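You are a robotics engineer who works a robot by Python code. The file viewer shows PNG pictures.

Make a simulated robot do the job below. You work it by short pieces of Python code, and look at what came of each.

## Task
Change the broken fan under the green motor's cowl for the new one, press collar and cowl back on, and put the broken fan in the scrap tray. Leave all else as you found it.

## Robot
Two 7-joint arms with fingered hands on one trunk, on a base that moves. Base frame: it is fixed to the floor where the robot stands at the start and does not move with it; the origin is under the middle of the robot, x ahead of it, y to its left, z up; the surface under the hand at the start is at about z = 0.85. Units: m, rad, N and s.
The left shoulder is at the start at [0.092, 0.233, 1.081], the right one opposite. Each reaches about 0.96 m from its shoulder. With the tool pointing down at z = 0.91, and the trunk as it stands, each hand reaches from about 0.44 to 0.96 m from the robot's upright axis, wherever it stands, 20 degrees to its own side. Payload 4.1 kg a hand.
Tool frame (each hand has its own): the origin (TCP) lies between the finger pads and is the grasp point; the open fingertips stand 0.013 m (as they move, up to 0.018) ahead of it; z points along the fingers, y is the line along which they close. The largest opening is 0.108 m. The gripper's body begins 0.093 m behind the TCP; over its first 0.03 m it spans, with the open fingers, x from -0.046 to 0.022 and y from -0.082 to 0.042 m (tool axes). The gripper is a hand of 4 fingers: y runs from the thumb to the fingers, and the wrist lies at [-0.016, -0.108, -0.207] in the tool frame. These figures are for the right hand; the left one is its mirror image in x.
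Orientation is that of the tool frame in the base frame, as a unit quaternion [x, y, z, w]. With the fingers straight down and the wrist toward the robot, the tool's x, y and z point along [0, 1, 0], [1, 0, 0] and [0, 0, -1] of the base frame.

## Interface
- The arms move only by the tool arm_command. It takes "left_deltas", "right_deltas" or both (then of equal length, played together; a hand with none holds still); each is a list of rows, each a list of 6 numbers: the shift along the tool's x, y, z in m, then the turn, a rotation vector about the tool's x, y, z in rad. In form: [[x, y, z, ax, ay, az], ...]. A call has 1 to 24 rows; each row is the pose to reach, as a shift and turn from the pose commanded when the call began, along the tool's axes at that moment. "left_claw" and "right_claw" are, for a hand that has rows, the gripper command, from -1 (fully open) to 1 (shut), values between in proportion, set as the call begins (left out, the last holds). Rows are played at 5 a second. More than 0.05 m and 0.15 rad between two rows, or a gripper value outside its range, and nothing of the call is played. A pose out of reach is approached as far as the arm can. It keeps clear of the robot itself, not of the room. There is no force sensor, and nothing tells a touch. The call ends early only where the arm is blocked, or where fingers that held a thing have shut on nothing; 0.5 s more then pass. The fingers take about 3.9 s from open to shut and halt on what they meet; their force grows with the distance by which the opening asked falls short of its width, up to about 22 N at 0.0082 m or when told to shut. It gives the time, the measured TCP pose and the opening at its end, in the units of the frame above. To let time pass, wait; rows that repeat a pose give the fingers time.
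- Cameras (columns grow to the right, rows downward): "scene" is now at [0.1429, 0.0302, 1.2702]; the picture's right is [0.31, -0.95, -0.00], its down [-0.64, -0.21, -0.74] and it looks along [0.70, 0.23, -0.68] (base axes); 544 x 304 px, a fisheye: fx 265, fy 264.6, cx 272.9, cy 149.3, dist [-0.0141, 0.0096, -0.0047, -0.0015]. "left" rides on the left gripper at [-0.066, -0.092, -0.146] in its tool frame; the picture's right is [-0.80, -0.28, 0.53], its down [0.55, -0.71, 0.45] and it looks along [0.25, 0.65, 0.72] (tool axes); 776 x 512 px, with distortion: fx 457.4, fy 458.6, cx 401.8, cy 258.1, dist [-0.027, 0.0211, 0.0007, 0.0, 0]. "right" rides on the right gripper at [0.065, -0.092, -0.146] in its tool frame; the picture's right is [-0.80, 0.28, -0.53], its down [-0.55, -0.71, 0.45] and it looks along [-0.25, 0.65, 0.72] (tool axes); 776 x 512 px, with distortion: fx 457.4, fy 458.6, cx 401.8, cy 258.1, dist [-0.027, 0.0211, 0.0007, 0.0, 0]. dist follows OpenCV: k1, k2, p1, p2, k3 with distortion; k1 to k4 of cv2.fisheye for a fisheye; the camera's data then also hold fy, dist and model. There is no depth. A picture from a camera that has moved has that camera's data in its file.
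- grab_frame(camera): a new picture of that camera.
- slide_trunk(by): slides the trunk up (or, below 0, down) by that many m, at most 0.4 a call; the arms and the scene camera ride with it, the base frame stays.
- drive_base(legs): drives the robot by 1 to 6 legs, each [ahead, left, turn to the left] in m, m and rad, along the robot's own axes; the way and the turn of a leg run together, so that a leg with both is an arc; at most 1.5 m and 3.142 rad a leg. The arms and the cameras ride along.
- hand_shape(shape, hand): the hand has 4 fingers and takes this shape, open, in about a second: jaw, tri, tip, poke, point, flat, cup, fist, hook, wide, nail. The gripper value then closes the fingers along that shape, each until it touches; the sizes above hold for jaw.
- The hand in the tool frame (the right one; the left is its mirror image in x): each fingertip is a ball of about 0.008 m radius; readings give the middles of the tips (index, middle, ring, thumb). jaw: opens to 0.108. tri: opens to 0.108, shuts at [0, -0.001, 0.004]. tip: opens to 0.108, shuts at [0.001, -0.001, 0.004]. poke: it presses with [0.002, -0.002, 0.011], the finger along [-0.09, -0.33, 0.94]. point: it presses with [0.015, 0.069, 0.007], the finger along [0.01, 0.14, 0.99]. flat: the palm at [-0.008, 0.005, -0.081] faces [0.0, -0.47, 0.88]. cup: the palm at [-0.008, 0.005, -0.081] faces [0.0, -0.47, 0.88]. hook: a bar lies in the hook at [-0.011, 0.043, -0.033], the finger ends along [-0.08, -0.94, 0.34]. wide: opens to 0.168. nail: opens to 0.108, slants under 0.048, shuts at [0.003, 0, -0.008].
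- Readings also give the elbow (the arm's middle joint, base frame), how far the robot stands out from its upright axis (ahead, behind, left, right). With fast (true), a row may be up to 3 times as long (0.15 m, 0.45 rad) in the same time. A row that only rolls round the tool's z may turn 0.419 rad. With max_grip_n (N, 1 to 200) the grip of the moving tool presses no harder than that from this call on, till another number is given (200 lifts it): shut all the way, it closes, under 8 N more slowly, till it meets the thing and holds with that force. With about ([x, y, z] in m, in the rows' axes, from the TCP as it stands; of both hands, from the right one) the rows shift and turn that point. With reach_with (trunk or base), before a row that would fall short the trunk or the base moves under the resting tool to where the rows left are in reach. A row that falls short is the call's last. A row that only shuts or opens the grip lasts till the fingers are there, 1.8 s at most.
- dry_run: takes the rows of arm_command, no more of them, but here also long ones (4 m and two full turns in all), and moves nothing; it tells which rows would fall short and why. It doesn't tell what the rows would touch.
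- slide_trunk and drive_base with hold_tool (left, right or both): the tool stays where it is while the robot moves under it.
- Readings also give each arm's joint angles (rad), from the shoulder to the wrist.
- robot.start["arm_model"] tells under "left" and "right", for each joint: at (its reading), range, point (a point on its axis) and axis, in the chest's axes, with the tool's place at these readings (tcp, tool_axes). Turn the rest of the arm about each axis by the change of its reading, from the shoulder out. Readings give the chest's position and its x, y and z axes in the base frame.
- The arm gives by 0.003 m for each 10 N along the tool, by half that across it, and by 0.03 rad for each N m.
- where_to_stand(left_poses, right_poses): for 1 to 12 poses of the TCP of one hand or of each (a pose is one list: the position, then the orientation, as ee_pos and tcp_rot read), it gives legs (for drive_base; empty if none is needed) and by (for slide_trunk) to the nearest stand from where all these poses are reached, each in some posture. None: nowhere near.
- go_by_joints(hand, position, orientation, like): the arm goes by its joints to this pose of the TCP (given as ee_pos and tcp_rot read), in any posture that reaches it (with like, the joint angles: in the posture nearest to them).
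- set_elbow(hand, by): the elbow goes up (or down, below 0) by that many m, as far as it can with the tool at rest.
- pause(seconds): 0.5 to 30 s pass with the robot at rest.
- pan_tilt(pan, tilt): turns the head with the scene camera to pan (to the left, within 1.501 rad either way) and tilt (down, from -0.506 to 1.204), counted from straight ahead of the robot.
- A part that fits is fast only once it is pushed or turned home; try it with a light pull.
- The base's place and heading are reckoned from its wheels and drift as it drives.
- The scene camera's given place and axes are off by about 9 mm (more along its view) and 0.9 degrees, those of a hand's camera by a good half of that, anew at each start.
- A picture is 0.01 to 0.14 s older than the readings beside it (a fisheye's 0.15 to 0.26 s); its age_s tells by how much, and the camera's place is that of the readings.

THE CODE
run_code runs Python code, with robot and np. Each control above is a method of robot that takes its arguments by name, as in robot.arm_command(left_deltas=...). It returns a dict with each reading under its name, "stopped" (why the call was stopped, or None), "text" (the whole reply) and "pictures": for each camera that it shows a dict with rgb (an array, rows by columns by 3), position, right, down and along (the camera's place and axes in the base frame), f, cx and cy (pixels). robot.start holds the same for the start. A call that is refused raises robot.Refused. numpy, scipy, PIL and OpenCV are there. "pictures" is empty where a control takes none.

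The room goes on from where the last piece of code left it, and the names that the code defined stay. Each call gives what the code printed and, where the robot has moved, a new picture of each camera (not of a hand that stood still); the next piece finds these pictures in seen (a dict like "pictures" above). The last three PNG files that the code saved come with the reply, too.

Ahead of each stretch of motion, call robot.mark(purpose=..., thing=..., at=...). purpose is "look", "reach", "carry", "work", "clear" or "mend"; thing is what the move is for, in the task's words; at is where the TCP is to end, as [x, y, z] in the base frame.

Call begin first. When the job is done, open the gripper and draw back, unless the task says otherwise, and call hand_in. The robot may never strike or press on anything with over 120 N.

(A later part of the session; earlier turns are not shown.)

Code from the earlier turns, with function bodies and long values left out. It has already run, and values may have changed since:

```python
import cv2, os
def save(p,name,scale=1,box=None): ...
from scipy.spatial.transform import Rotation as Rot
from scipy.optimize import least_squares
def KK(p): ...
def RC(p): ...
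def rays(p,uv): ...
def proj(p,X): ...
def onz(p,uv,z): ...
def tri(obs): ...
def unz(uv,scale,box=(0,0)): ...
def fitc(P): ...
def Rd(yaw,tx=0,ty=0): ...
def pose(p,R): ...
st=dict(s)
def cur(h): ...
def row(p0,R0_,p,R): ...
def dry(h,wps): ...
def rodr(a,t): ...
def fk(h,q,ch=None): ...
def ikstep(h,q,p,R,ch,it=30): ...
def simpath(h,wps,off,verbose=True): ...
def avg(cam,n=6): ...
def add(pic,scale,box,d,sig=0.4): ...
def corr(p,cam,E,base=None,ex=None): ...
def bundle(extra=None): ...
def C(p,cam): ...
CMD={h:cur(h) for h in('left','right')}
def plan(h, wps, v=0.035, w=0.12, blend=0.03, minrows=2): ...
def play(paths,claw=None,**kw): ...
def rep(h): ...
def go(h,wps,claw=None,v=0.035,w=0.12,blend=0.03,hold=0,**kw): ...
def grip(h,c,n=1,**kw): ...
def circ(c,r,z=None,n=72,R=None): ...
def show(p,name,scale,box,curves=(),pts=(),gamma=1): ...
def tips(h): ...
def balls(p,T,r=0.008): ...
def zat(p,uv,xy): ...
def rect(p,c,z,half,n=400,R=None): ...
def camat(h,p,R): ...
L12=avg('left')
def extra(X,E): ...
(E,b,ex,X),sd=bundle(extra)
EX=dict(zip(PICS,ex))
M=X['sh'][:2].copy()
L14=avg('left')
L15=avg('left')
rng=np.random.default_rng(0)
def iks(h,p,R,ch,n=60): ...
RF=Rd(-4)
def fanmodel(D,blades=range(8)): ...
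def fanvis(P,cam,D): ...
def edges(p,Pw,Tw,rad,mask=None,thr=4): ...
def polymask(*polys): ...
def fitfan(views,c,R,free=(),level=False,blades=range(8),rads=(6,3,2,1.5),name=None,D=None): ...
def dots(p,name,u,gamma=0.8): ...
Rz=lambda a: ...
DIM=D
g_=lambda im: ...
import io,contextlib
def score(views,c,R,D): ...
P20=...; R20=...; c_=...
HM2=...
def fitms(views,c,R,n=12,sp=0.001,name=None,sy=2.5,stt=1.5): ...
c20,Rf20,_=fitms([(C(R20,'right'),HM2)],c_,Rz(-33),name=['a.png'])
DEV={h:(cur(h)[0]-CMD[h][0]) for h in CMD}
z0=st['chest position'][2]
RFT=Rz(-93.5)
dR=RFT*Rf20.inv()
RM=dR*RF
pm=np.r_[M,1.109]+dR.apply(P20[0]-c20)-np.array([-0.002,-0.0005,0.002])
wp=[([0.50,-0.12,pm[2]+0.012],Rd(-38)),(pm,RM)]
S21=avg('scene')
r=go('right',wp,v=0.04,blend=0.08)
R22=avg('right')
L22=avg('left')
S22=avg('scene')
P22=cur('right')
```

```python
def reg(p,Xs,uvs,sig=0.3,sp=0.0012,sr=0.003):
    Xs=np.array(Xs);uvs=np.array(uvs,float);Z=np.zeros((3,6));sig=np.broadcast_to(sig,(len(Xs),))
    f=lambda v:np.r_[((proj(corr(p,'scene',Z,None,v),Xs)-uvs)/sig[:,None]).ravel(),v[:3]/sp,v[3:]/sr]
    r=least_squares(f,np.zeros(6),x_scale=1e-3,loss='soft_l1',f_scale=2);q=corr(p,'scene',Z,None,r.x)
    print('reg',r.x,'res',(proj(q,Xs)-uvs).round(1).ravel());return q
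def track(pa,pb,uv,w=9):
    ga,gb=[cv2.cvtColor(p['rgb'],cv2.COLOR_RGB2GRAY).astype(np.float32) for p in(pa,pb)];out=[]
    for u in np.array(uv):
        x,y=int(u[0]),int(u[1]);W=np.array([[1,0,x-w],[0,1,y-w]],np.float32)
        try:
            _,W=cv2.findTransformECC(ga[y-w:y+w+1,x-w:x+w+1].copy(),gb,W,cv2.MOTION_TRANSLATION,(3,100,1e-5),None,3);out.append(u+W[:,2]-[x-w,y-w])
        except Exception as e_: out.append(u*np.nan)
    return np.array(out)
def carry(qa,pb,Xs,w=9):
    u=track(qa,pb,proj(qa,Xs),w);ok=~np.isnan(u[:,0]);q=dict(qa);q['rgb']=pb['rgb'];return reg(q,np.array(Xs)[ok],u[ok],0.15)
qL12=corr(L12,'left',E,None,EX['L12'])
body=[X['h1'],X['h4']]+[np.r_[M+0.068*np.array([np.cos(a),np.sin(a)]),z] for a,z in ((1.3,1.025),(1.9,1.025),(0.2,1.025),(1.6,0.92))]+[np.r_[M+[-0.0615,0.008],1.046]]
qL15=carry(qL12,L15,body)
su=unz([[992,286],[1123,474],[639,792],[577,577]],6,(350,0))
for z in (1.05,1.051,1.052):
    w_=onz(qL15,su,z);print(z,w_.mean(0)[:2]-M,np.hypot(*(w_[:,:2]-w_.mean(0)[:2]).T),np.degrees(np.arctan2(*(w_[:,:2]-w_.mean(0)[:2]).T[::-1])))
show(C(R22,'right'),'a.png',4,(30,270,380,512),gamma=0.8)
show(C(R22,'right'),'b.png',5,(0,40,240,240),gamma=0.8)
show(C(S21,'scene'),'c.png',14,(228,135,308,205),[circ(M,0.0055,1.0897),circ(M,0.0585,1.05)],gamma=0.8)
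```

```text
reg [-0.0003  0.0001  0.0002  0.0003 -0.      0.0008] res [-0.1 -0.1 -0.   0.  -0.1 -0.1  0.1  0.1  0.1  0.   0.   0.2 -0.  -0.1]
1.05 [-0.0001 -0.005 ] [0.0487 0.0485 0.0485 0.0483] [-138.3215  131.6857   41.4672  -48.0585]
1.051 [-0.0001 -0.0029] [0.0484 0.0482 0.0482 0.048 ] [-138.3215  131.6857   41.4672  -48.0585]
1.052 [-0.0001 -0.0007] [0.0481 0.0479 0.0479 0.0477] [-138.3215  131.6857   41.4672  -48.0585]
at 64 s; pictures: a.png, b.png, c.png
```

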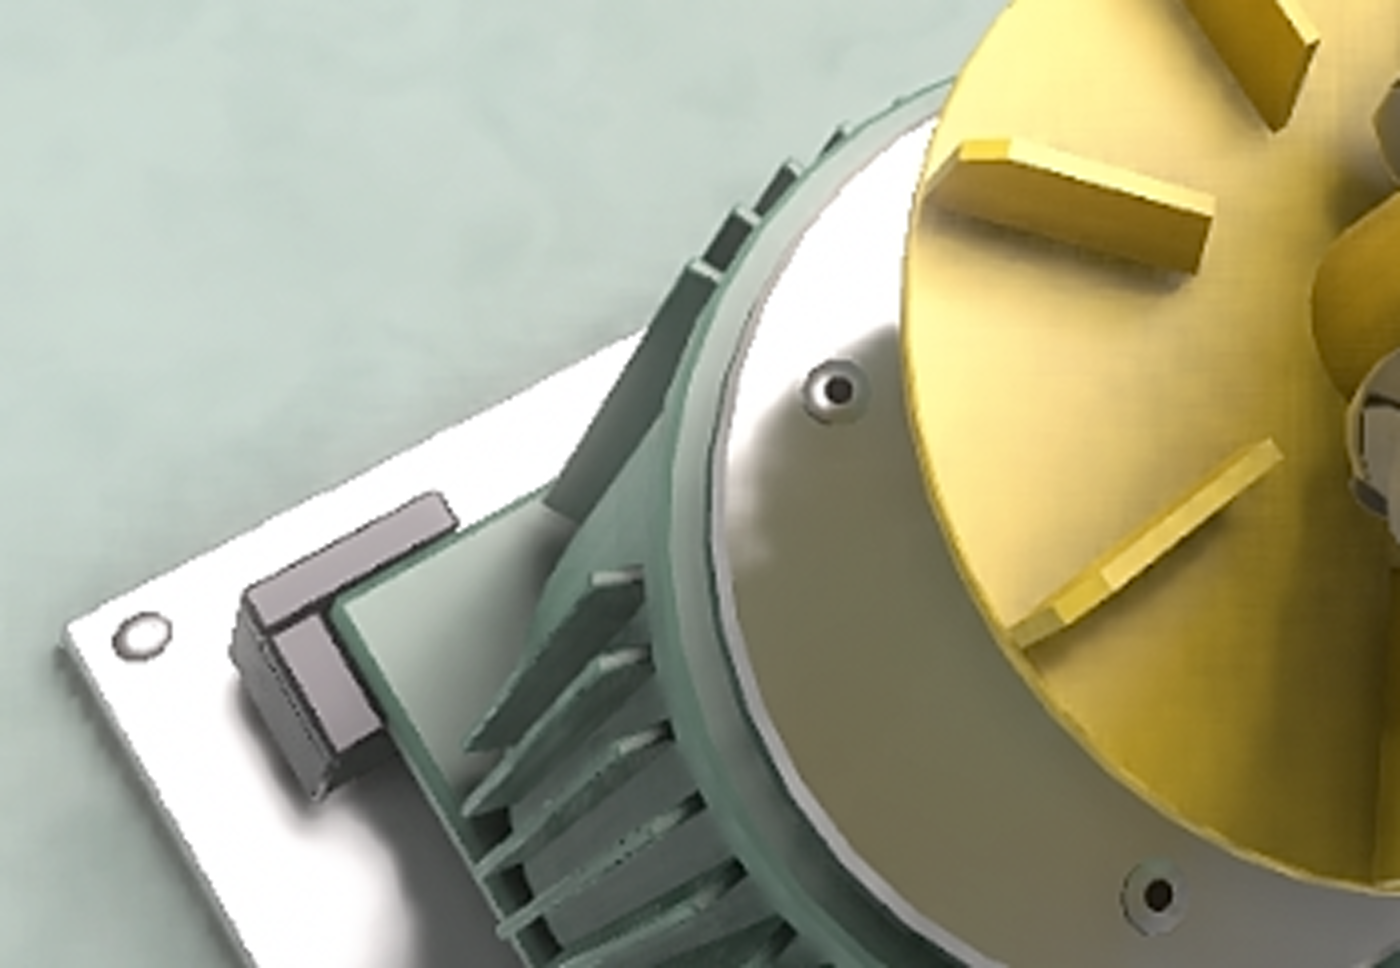

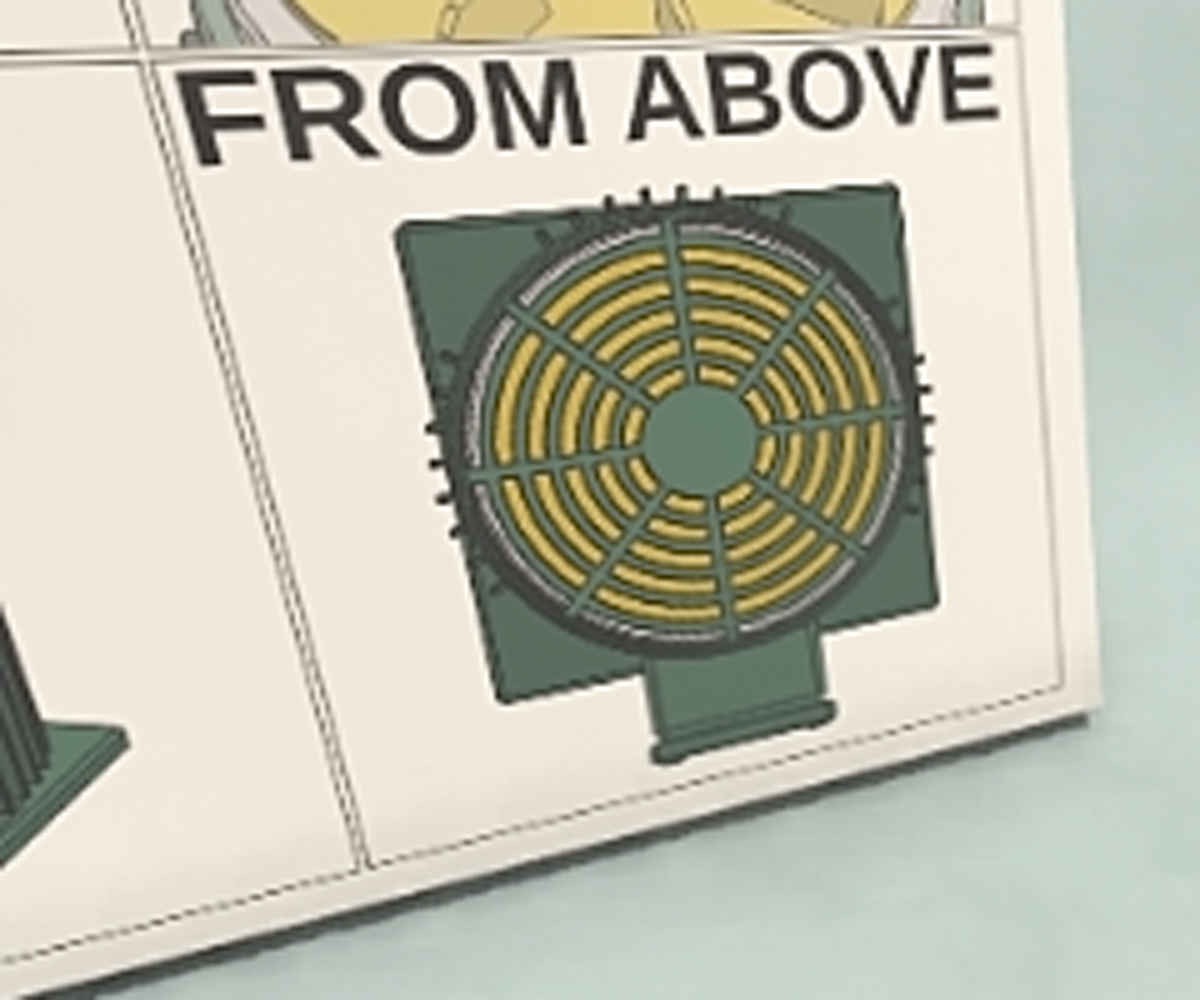

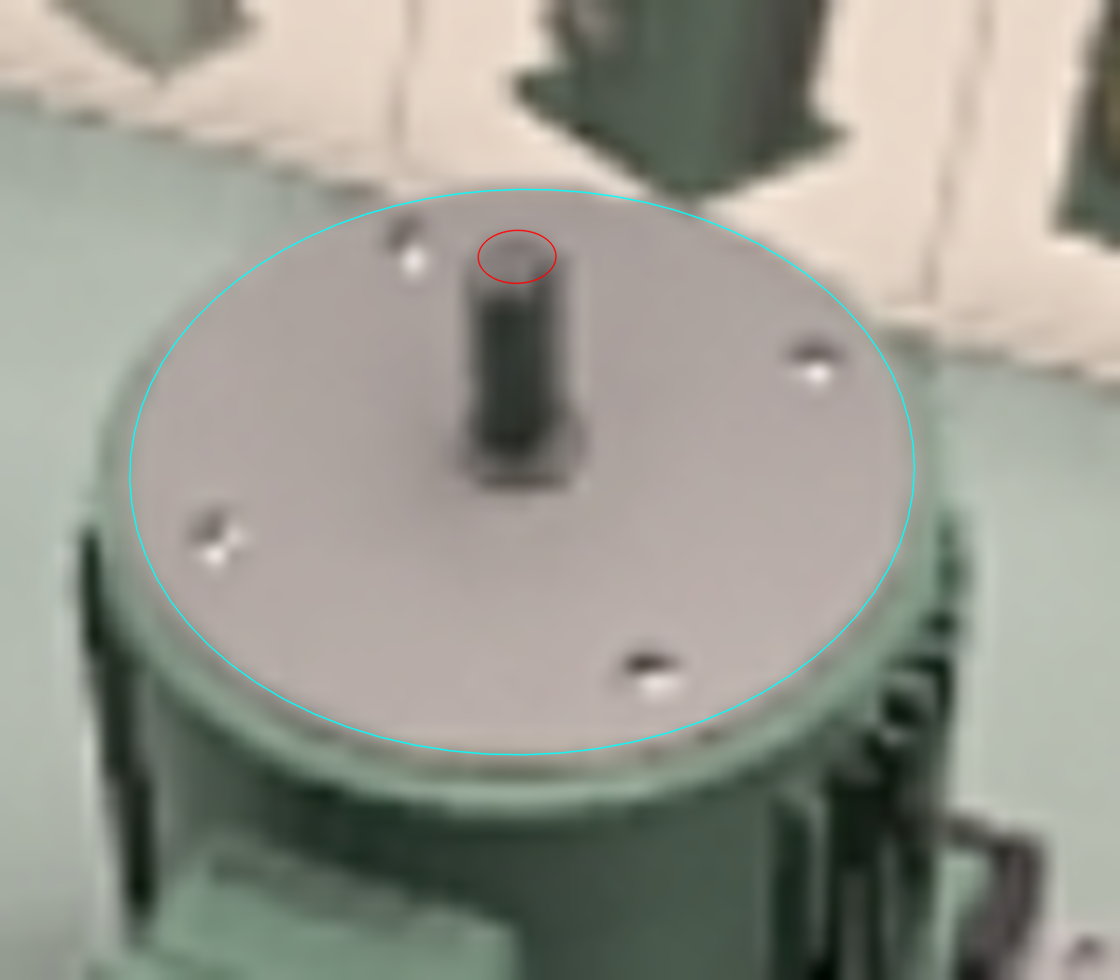

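```python
scr=lambda a,z=1.0523:np.r_[M+0.0478*np.array([np.cos(np.radians(a)),np.sin(np.radians(a))]),z]
qR22=reg(C(R22,'right'),[scr(41.6),scr(131.6),X['h4'],X['fa'],X['x2'],X['x3']],np.r_[unz([[835,391],[1155,896],[142,636]],4,(30,270)),unz([[699,439],[142,55],[366,868]],5,(0,40))],[0.25,0.25,0.6,0.7,0.7,0.7],sp=0.002)
qL22=carry(qL12,L22,body)
qS21=reg(C(S21,'scene'),[scr(41.6),scr(131.6),scr(221.6),scr(311.6)],unz([[411,248],[217,538],[653,674],[815,361]],14,(228,135)),0.3)
qS22=carry(qS21,S22,[X['h1'],X['h2'],X['fa'],np.r_[0.285,0.115,0.97]],6)
def cmask(p,grow=2):
    im=p['rgb'].astype(float);dark=(im.mean(2)<150)&(im[...,0]-im[...,2]<28)&(im[...,1]-im[...,0]<4)
    return cv2.dilate(dark.astype(np.uint8),np.ones((2*grow+1,2*grow+1),np.uint8))
cin=P20[1].inv().apply(c20-P20[0]);Rin=P20[1].inv()*Rf20
c0=P22[0]+P22[1].apply(cin);R0_=P22[1]*Rin;print(c0,M)
c1,R1_,_=fitms([(qR22,HM2)],c0,R0_,n=6,sy=1,stt=0.7)
V=[(qR22,HM2),(qL22,cmask(L22,1)),(qS22,cmask(S22,1))]
c2,R2_,_=fitfan(V[1:],c1,R1_,rads=(3,2,1.5))
c22,Rf22,_=fitfan(V,c1,R1_,rads=(3,2,1.5),name=['a.png','b.png','c.png'])
```

```text
reg [-0.0011 -0.0011 -0.0012  0.0005 -0.0009  0.0031] res [-0.   0.2  0.  -0.2 -0.2  0.3  1.   0.7 -0.7 -0.2  0.1 -1.2]
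reg [-0.0003  0.0002  0.0003  0.0007  0.0008  0.0017] res [-0.1 -0.1 -0.1  0.   0.1  0.2 -0.3 -0.4  0.2  0.   0.1  0.4  0.  -0.1]
reg [ 0.0003  0.0003  0.0002  0.0008 -0.0013  0.0003] res [-0.  -0.1  0.1  0.1 -0.1 -0.1  0.   0. ]
reg [-0.0008  0.0001 -0.0004  0.0026 -0.0002  0.0024] res [-0.  -0.2 -0.   0.  -0.1 -0.1  0.1  0.2]
[0.3786 0.1087 1.109 ] [0.3761 0.1093]
score 253
fan [0.3779 0.1092 1.1067] ypr [-92.14  -1.54  -0.19] axis [-0.0269  0.0033  0.9996] n 288 med 0.13 {}
fan [0.3781 0.1103 1.1083] ypr [-92.63  -1.21  -0.2 ] axis [-0.0211  0.0035  0.9998] n 520 med 0.31 {}
fan [0.3777 0.1105 1.1083] ypr [-92.55  -0.98  -0.23] axis [-0.0171  0.004   0.9998] n 781 med 0.33 {}
at 64 s; pictures: a.png, b.png, c.png
```

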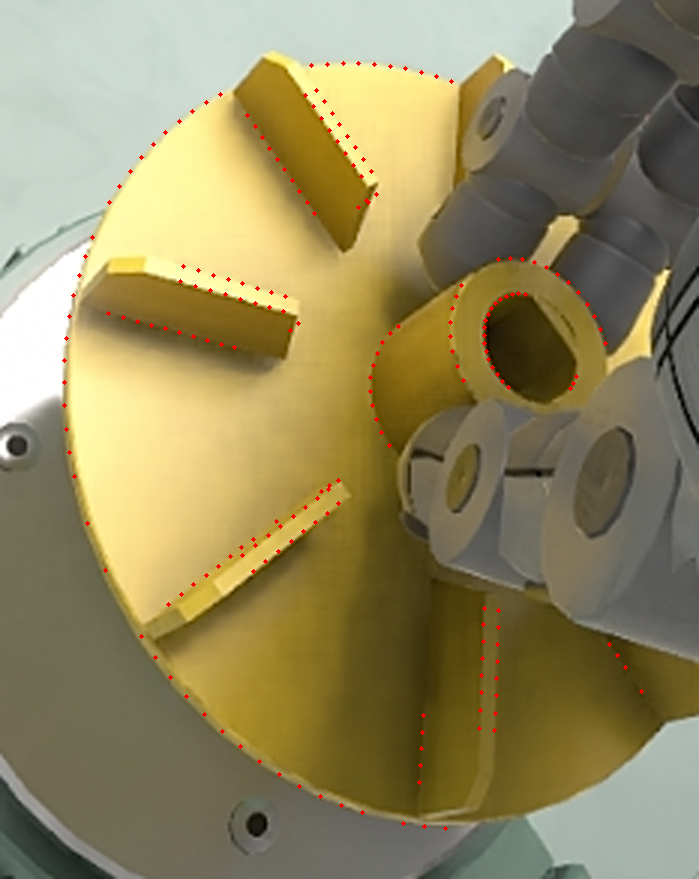

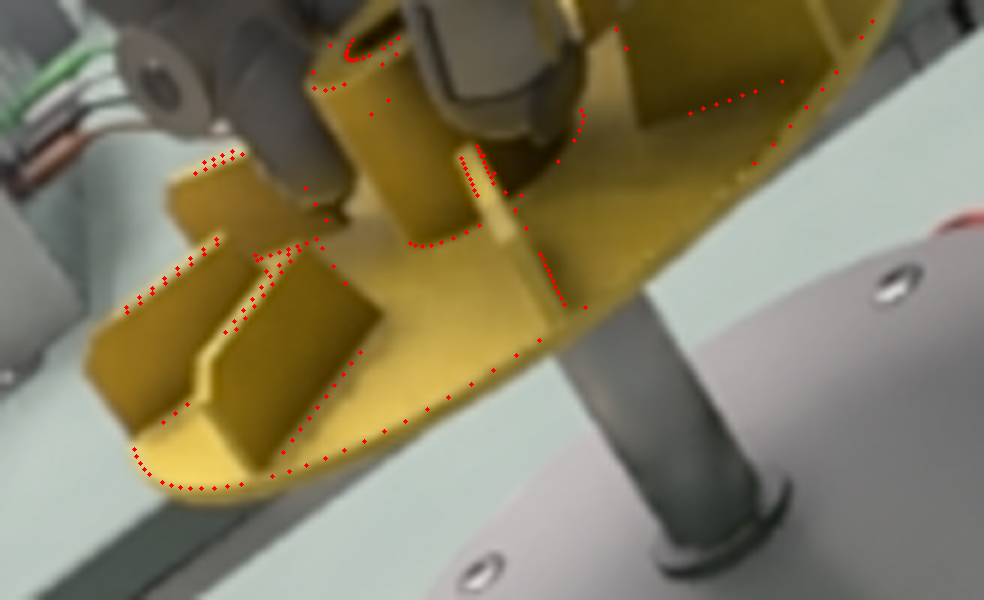

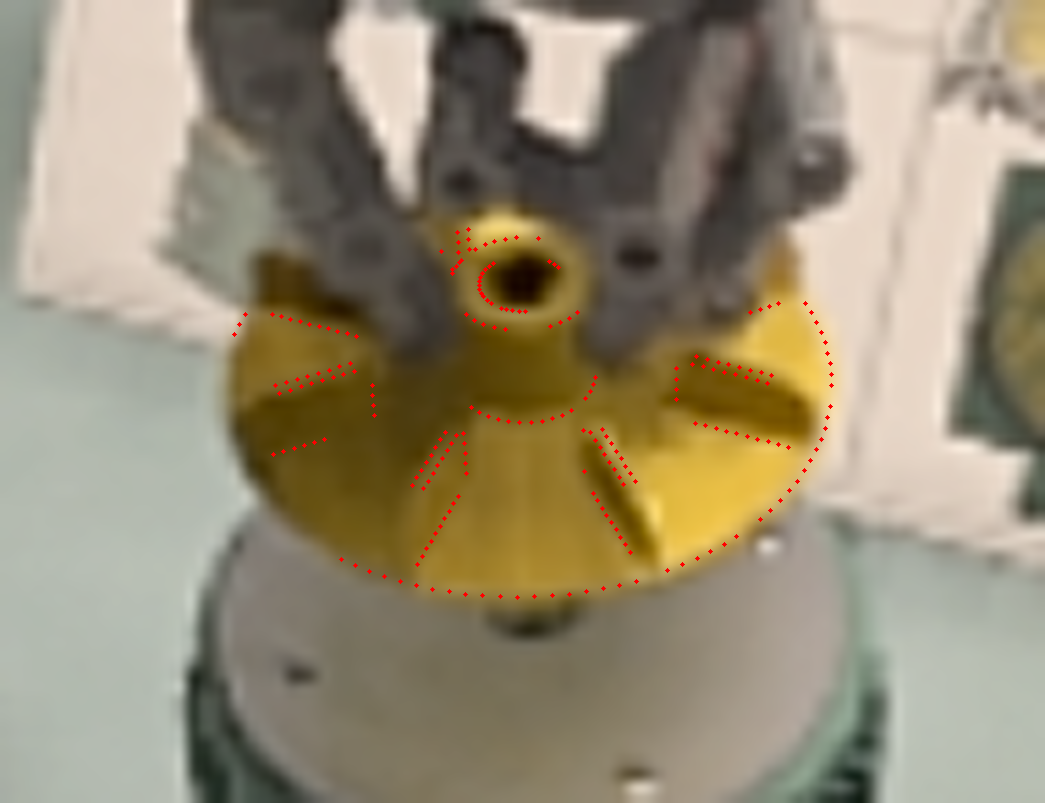

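```python
DIM['td']=0.002
c22,Rf22,_=fitfan(V,c22,Rf22,rads=(1.5,1.5,1.2))
def moveobj(h,c,R,c_t,R_t):
    dR=R_t*R.inv();pm_=cur(h)[0]
    return CMD[h][0]+(np.array(c_t)+dR.apply(pm_-c))-pm_,dR*CMD[h][1]
pm2,RM2=moveobj('right',c22,Rf22,np.r_[M,1.095],RFT);print(pm2-CMD['right'][0])
r=go('right',[(pm2,RM2)],v=0.007)
R23=avg('right');L23=avg('left');S23=avg('scene');P23=cur('right')
sref=[X['h1'],X['h2'],X['fa'],np.r_[0.285,0.115,0.97]]
qL23=carry(qL22,L23,body);qS23=carry(qS22,S23,sref,6)
c1,R1_,_=fitms([(C(R23,'right'),HM2)],np.r_[M,1.095]+[0.001,0,0.001],RFT,n=5,sy=1,stt=0.7)
V=[(qL23,cmask(L23,1)),(qS23,cmask(S23,1))]
c23,Rf23,_=fitfan(V,np.r_[M,1.095],RFT,rads=(3,2,1.5,1.2),name=['b.png','c.png'])
print(c23[:2]-M)
```

```text
fan [0.3777 0.1105 1.1084] ypr [-92.49  -0.98  -0.32] axis [-0.0171  0.0057  0.9998] n 666 med 0.30 {}
[-0.0013 -0.0013 -0.0134]
right t 65.1 pos [0.3757 0.1102 1.1126] dev mm [ 0.4 -1.8 -0.1] rot [-0.0026 -0.0028  0.0034] gap 0.0179 
  tips [[0.0085, 0.0146, 0.0031], [-0.0092, 0.016, 0.0035], [-0.0271, -0.0048, -0.0711], [0.0007, -0.0153, 0.0021]] 
  q [2.091, 0.063, -1.607, 1.117, -1.391, 1.887, -0.658] chest [-0.1264, -0.0541, 1.2329]
reg [-0.0001  0.      0.0002  0.0005 -0.0002  0.    ] res [ 0. -0. -0.  0.  0. -0.  0.  0. -0.  0. -0. -0.  0.  0.]
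reg [-0.0002 -0.0008 -0.0005 -0.001  -0.0011  0.0031] res [ 0.   0.1 -0.4  0.  -0.  -0.2  0.4  0. ]
score 218
fan [0.3779 0.1102 1.0935] ypr [-93.59  -0.62   0.15] axis [-0.0108 -0.0026  0.9999] n 257 med 0.16 {}
fan [0.3768 0.1103 1.0948] ypr [-93.21  -0.52   0.09] axis [-0.009  -0.0015  1.    ] n 452 med 0.27 {}
[0.0007 0.001 ]
at 65 s; pictures: scene, right, b.png, c.png
```

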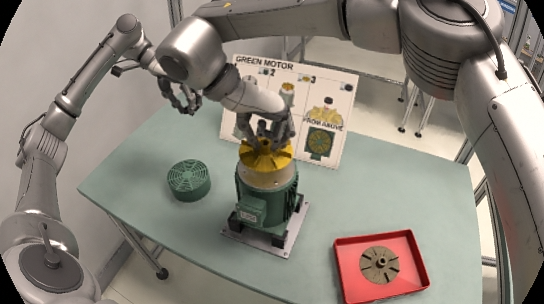

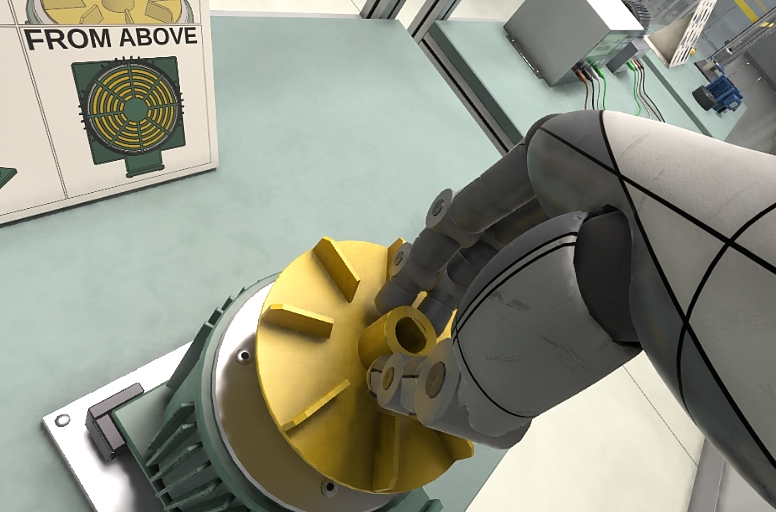

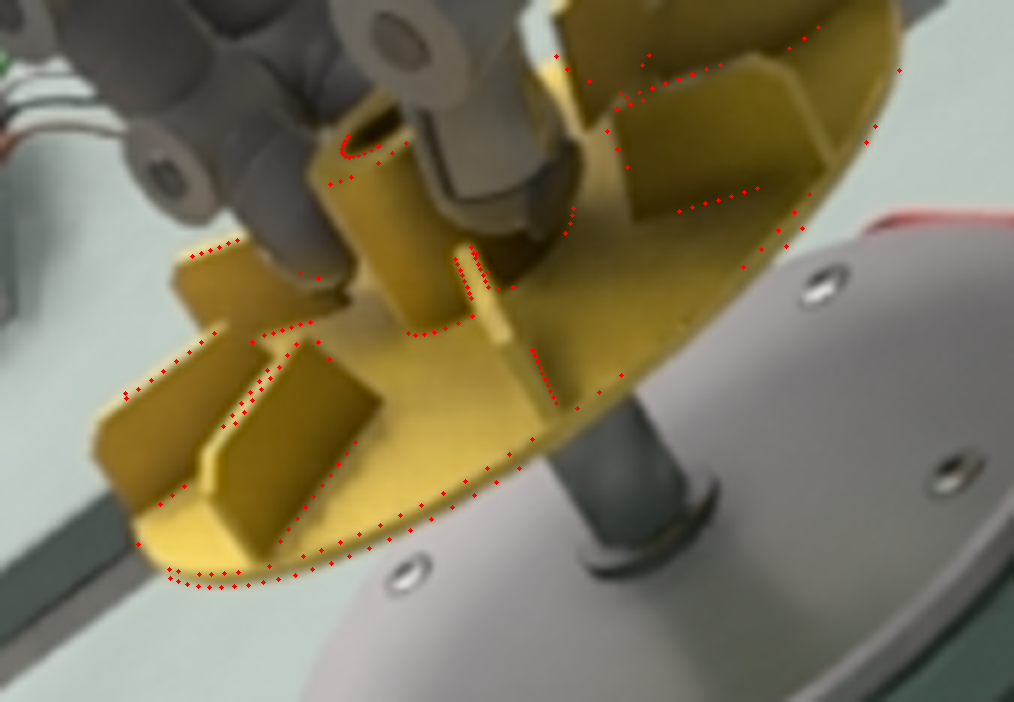

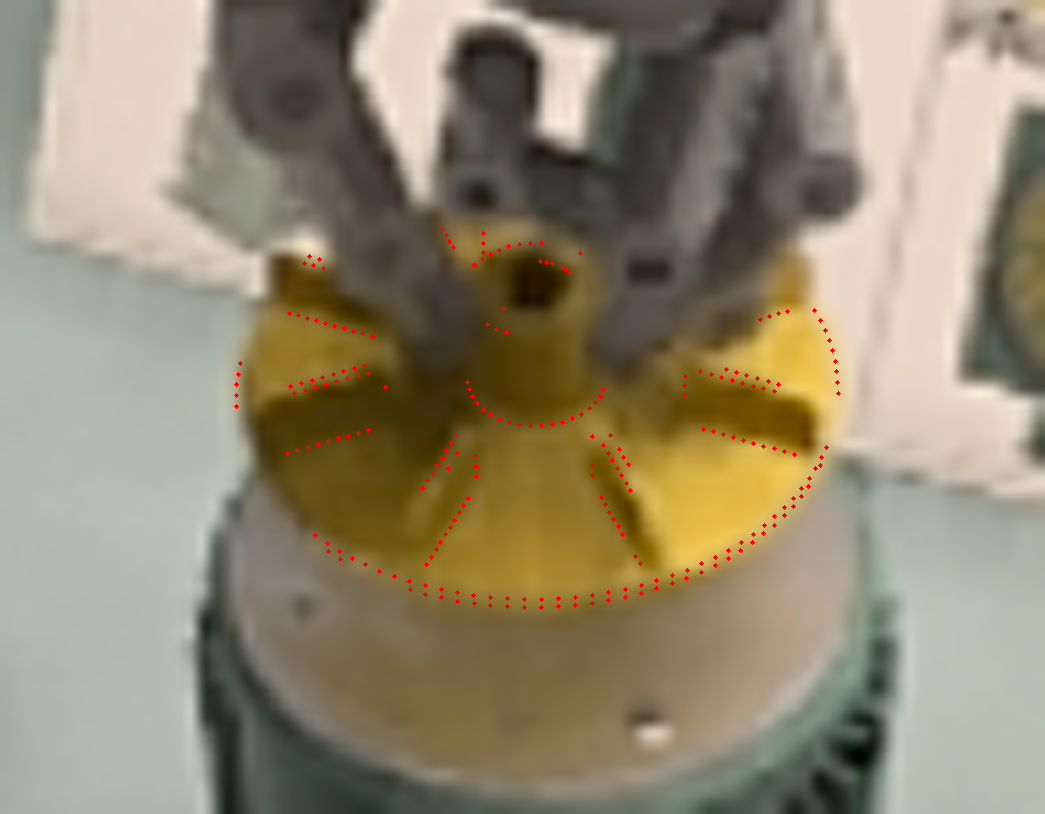

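```python
ref=[scr(41.6),scr(131.6),X['h4'],X['fa'],X['x2'],X['x3']]
def track2(qa,qb,Xs,w=9):
    ga,gb=[cv2.cvtColor(p['rgb'],cv2.COLOR_RGB2GRAY).astype(np.float32) for p in(qa,qb)];out=[]
    for u,v in zip(proj(qa,Xs),proj(qb,Xs)):
        t=cv2.getRectSubPix(ga,(2*w+1,2*w+1),tuple(u));s_=cv2.getRectSubPix(gb,(2*w+21,2*w+21),tuple(v))
        m=cv2.resize(cv2.matchTemplate(s_,t,cv2.TM_CCOEFF_NORMED),None,fx=10,fy=10,interpolation=cv2.INTER_CUBIC)
        k=np.array(np.unravel_index(m.argmax(),m.shape))[::-1];out.append(v+(k+0.5)/10-0.5-10)
    return np.array(out)
def blob(p,u,w=6):
    x,y=np.round(u).astype(int);g=p['rgb'][y-w:y+w+1,x-w:x+w+1].mean(2);m=np.clip(g.min()+40-g,0,None)
    yy,xx=np.mgrid[y-w:y+w+1,x-w:x+w+1];return np.array([(xx*m).sum(),(yy*m).sum()])/m.sum()
u=track2(qR22,C(R23,'right'),ref);u[0]=blob(R23,[244,356]);u[1]=blob(R23,[330,487]);print(u)
qR23=reg(C(R23,'right'),[scr(41.6,1.053),scr(131.6,1.053)]+ref[2:],u,[0.25,0.25,0.6,0.7,0.7,0.7],sp=0.002)
_=fitfan([(qR23,HM2)],c23,Rf23,rads=(3,2,1.5,1.2))
_=fitfan([(qR23,HM2)]+V,c23,Rf23,rads=(3,2,1.5,1.2));print(_[0][:2]-M)
show(qS23,'c.png',14,(228,125,308,200),[circ(M,0.0585,1.05),circ(M,0.054,1.0945),circ(M,0.0074,1.116)],[scr(a) for a in (131.6,221.6)],gamma=0.8)
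```

```text
[[244.7494 355.5264]
 [329.7703 486.3025]
 [ 61.7836 420.1629]
 [136.7062 110.3335]
 [ 16.063   25.1996]
 [ 66.9661 197.1156]]
reg [-0.0014 -0.0008  0.0001 -0.0006  0.0018  0.0027] res [-0.   0.   0.1 -0.   0.1 -0.1 -0.5 -0.2  0.1  0.3  0.  -0.1]
fan [0.3765 0.1093 1.0937] ypr [-93.45  -0.5    0.16] axis [-0.0087 -0.0028  1.    ] n 261 med 0.18 {}
fan [0.3765 0.1098 1.0945] ypr [-93.53  -0.24   0.13] axis [-0.0042 -0.0022  1.    ] n 720 med 0.30 {}
[0.0004 0.0005]
at 65 s; pictures: c.png
```

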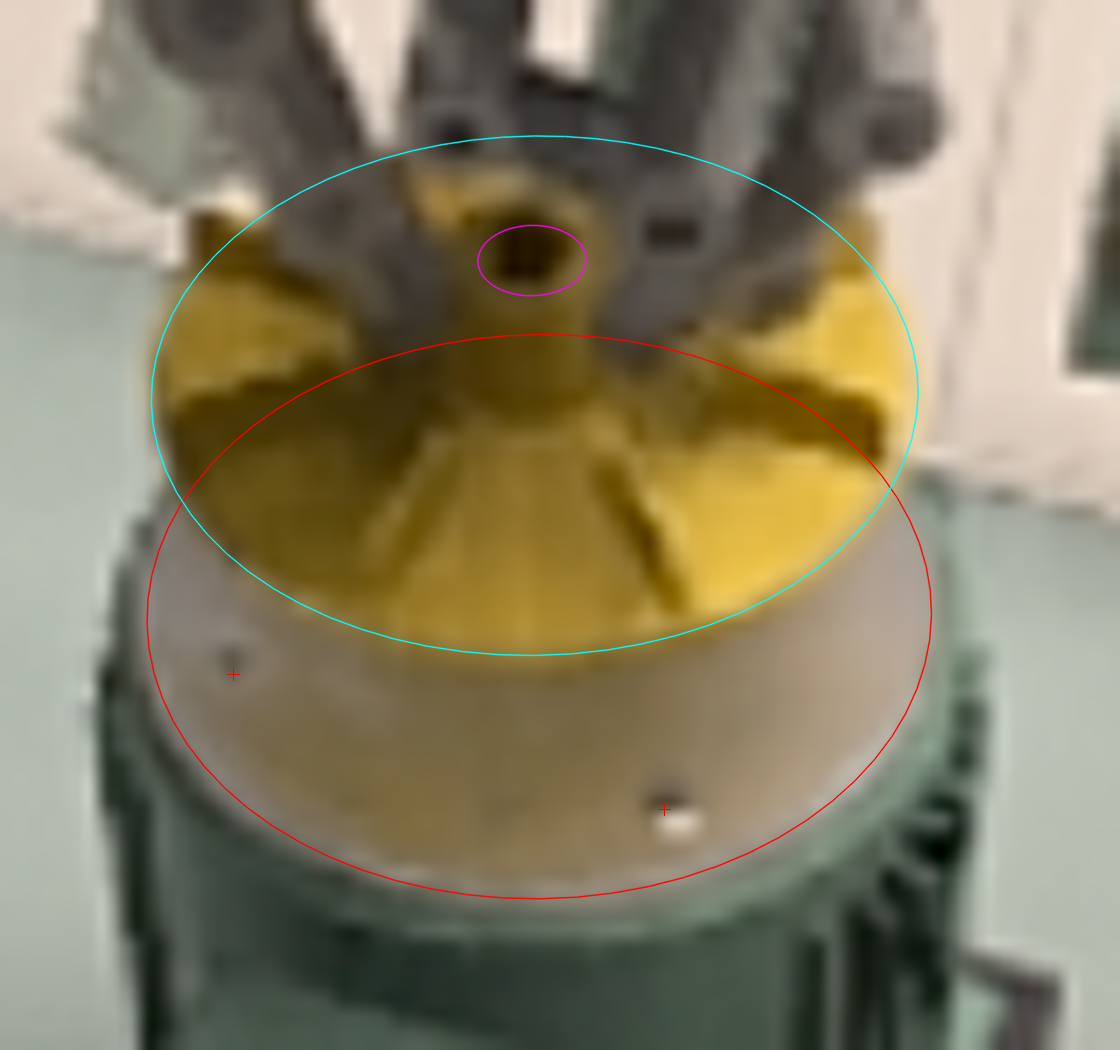

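```python
pm3=pm2+[-0.0004,-0.0005,0]
robot.mark(purpose='work',thing="new fan",at=(pm3-[0,0,0.038]).tolist())
r=play({'right':[(pm3-[0,0,z],RM2) for z in (0.001,0.003,0.005,0.007,0.010,0.013)]})
R24=avg('right',3);L24=avg('left',3);S24=avg('scene',3)
qL24=carry(qL23,L24,body);qS24=carry(qS23,S24,sref,6)
c24,Rf24,_=fitfan([(qL24,cmask(L24,1)),(qS24,cmask(S24,1))],np.r_[M,1.0815],RFT,rads=(3,2,1.5,1.2),name=['b.png'])
```

```text
right t 66.8 pos [0.3756 0.11   1.1005] dev mm [ 0.7 -1.5  0.8] rot [-0.0026 -0.0028  0.0034] gap 0.0179 
  tips [[0.0093, 0.0152, 0.0038], [-0.01, 0.0161, 0.003], [-0.0271, -0.0048, -0.0711], [0.0007, -0.0153, 0.0021]] 
  q [2.089, 0.052, -1.639, 1.126, -1.375, 1.855, -0.646] chest [-0.126, -0.0558, 1.2325]
reg [ 0.0001  0.0002  0.     -0.0003  0.0001 -0.0001] res [-0.  0.  0. -0. -0. -0.  0.  0.  0.  0. -0.  0. -0. -0.]
reg [ 0.0018 -0.0007 -0.0004  0.0028  0.002  -0.0031] res [-0.4 -0.1  0.1 -0.1 -0.   0.2  0.2  0. ]
fan [0.3763 0.1085 1.0818] ypr [-93.19   0.04  -0.47] axis [0.0007 0.0082 1.    ] n 474 med 0.32 {}
at 67 s; pictures: scene, right, b.png
```

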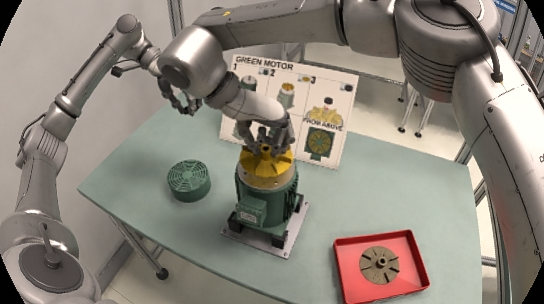

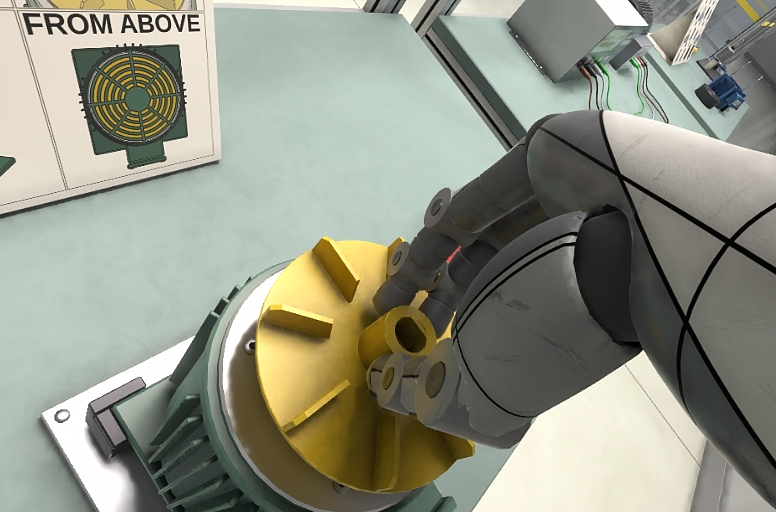

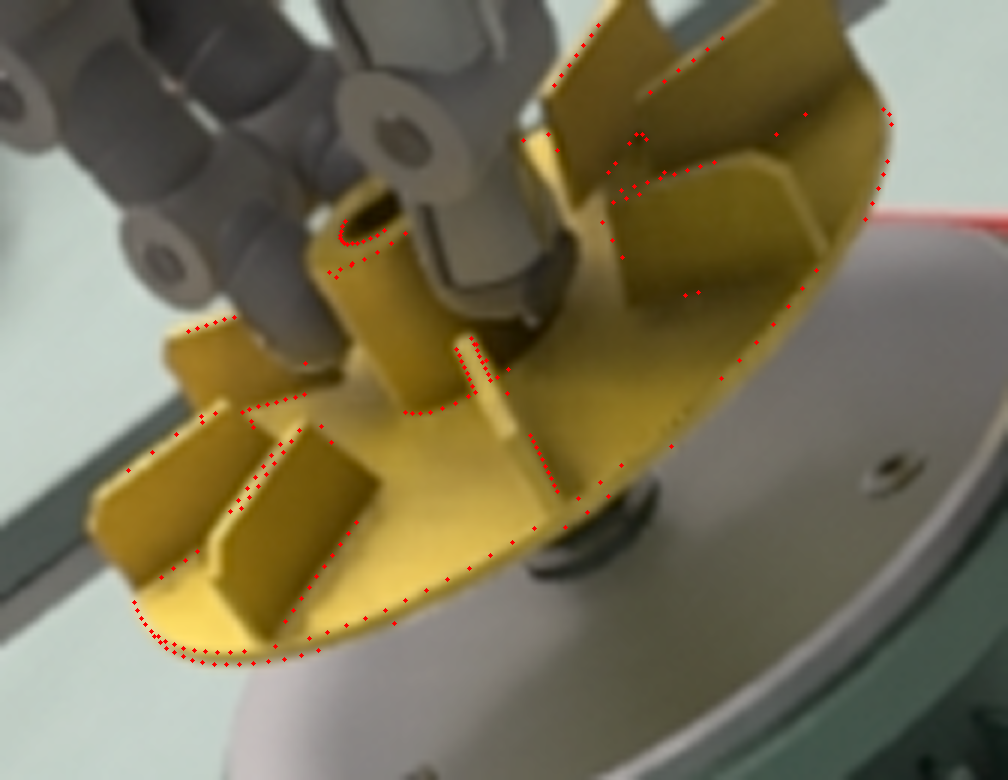

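```python
r=play({'right':[(pm3+[0,0.0003,-z],RM2) for z in (0.016,0.020,0.024,0.028,0.032,0.035,0.038,0.040,0.042,0.043)]})
R25=avg('right',3);L25=avg('left');S25=avg('scene',3)
qL25=carry(qL24,L25,body[:6]);qS25=carry(qS24,S25,sref,6)
c25,Rf25,_=fitfan([(qL25,cmask(L25,1)),(qS25,cmask(S25,1))],np.r_[M,1.057],RFT,rads=(3,2,1.5,1.2))
save(g_(np.vstack([L14['rgb'][10:150,410:580],L25['rgb'][10:150,410:580]])),'a.png',6)
show(C(R25,'right'),'b.png',5,(220,220,500,512),gamma=0.8)
```

```text
right t 69.3 pos [0.3741 0.1112 1.0763] dev mm [-0.8 -0.6  6.6] rot [-0.0021 -0.0047  0.003 ] gap 0.018 
  tips [[0.0093, 0.0152, 0.0038], [-0.0089, 0.0166, 0.0031], [-0.0271, -0.0048, -0.0711], [0.0007, -0.0153, 0.0021]] 
  q [2.075, 0.03, -1.689, 1.131, -1.363, 1.805, -0.623] chest [-0.1277, -0.0553, 1.2334]
reg [-0.0005 -0.0002  0.0003  0.001  -0.0004  0.0006] res [-0.1 -0.  -0.1 -0.   0.   0.1 -0.1 -0.2  0.1  0.   0.1  0.1]
reg [-0.0001 -0.0005  0.      0.0009  0.0003 -0.0006] res [-0.1 -0.1  0.   0.  -0.   0.   0.1  0.1]
fan [0.3764 0.109  1.0574] ypr [-92.61   0.05  -0.17] axis [0.0009 0.003  1.    ] n 490 med 0.29 {}
at 69 s; pictures: scene, right, a.png, b.png
```

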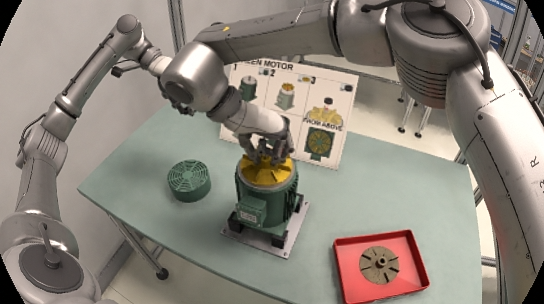

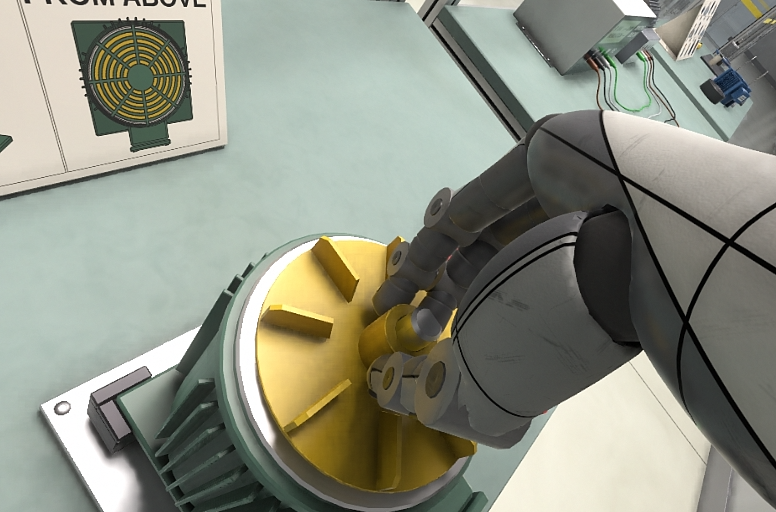

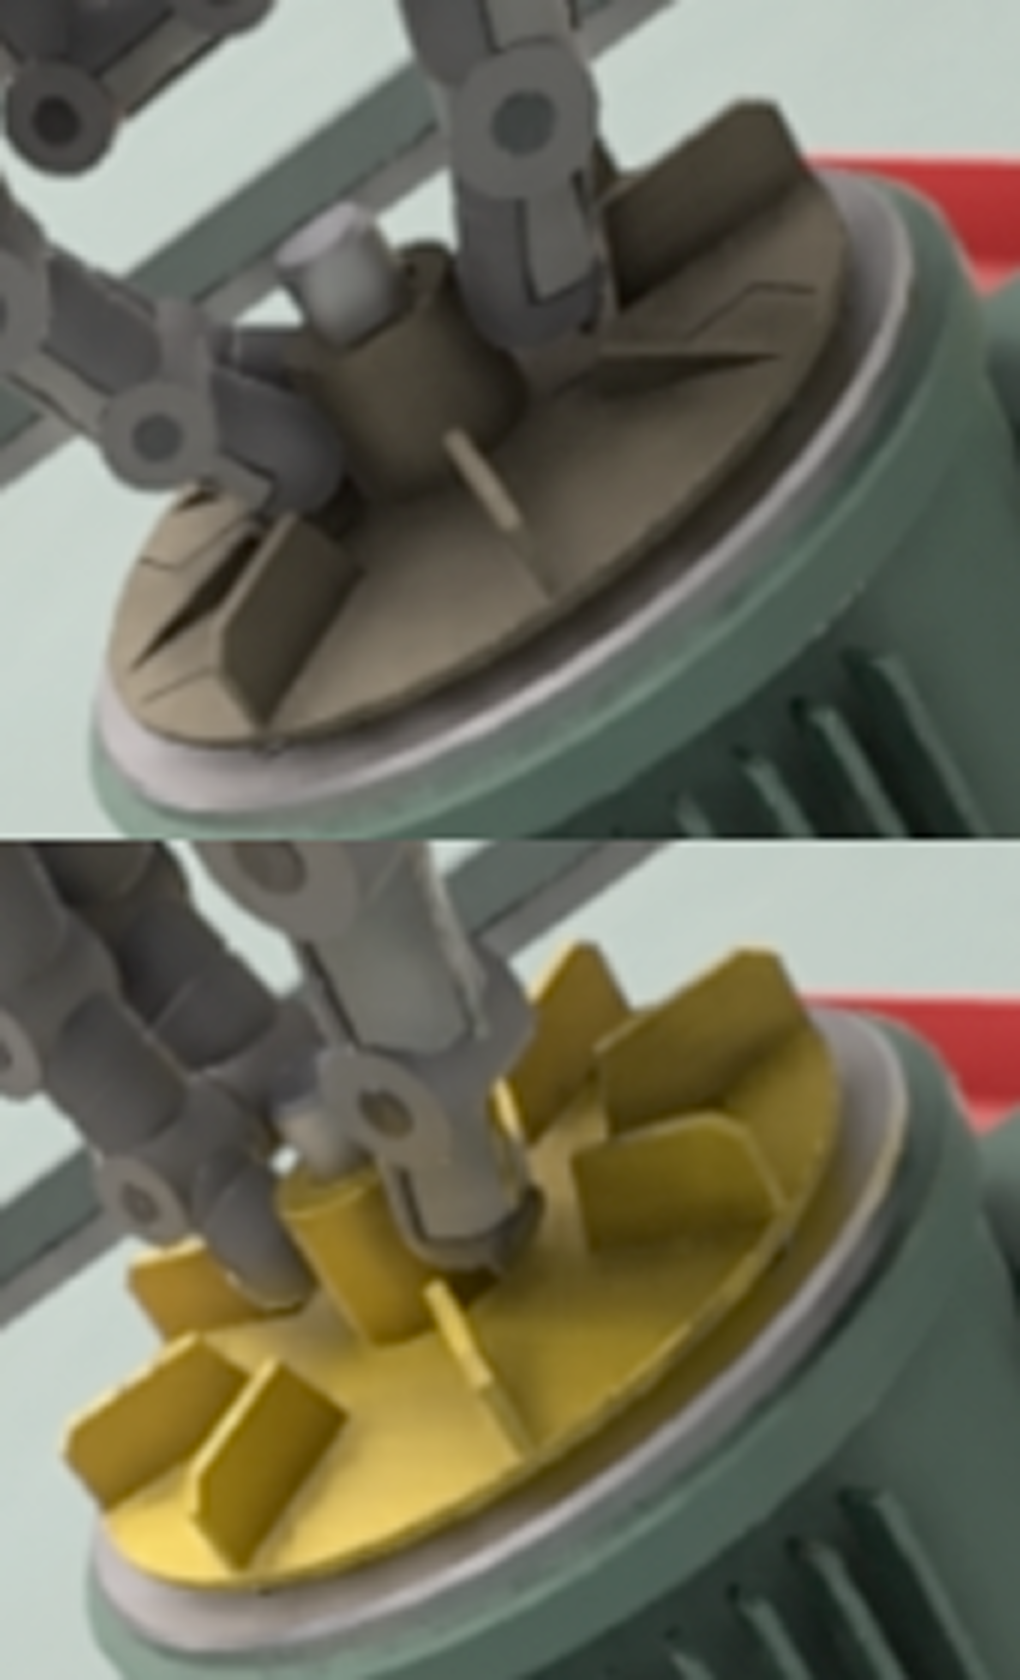

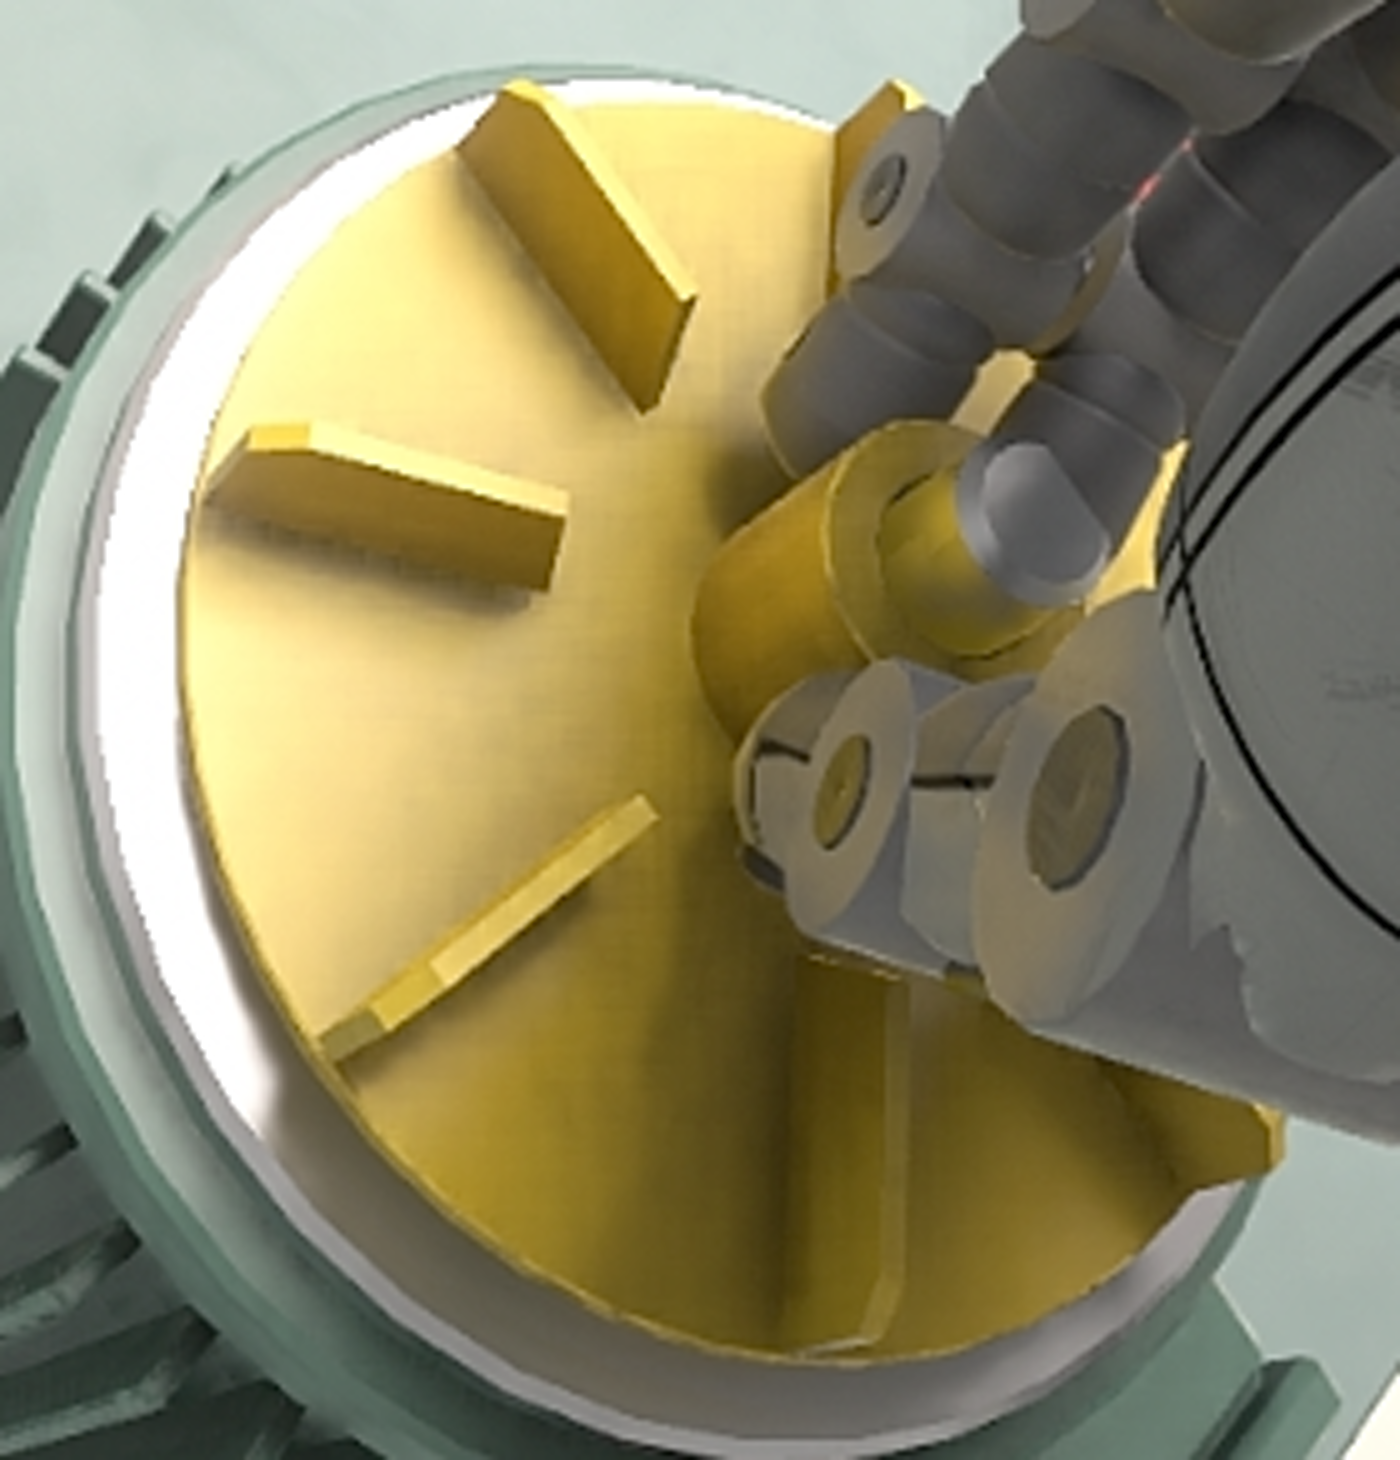

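```python
pseat=pm3+[0,0.0003,-0.0375]
for p,Rr in (([0.36,-0.11,1.13],Rd(50,-15)),([0.36,-0.12,1.14],Rd(45,-12)),([0.38,-0.13,1.13],Rd(55,-15))):
    print(p,proj(camat('right',p,Rr),[[*M,1.089],[*M,1.12],[*M,1.04]]).round().tolist(),camat('right',p,Rr)['position'])
    print(dry('right',[(pseat+[0,0,0.05],RM2),([0.38,0.0,1.14],Rd(-15)),(p,Rr)]))
```

```text
[0.36, -0.11, 1.13] [[254.0, 99.0], [274.0, 62.0], [227.0, 152.0]] [ 0.2284 -0.1649  1.2472]
every row is in reach
[0.36, -0.12, 1.14] [[224.0, 81.0], [241.0, 42.0], [200.0, 134.0]] [ 0.2286 -0.1588  1.2637]
every row is in reach
[0.38, -0.13, 1.13] [[248.0, 83.0], [267.0, 45.0], [222.0, 135.0]] [ 0.2537 -0.1962  1.2472]
every row is in reach
at 69 s; pictures: scene
```

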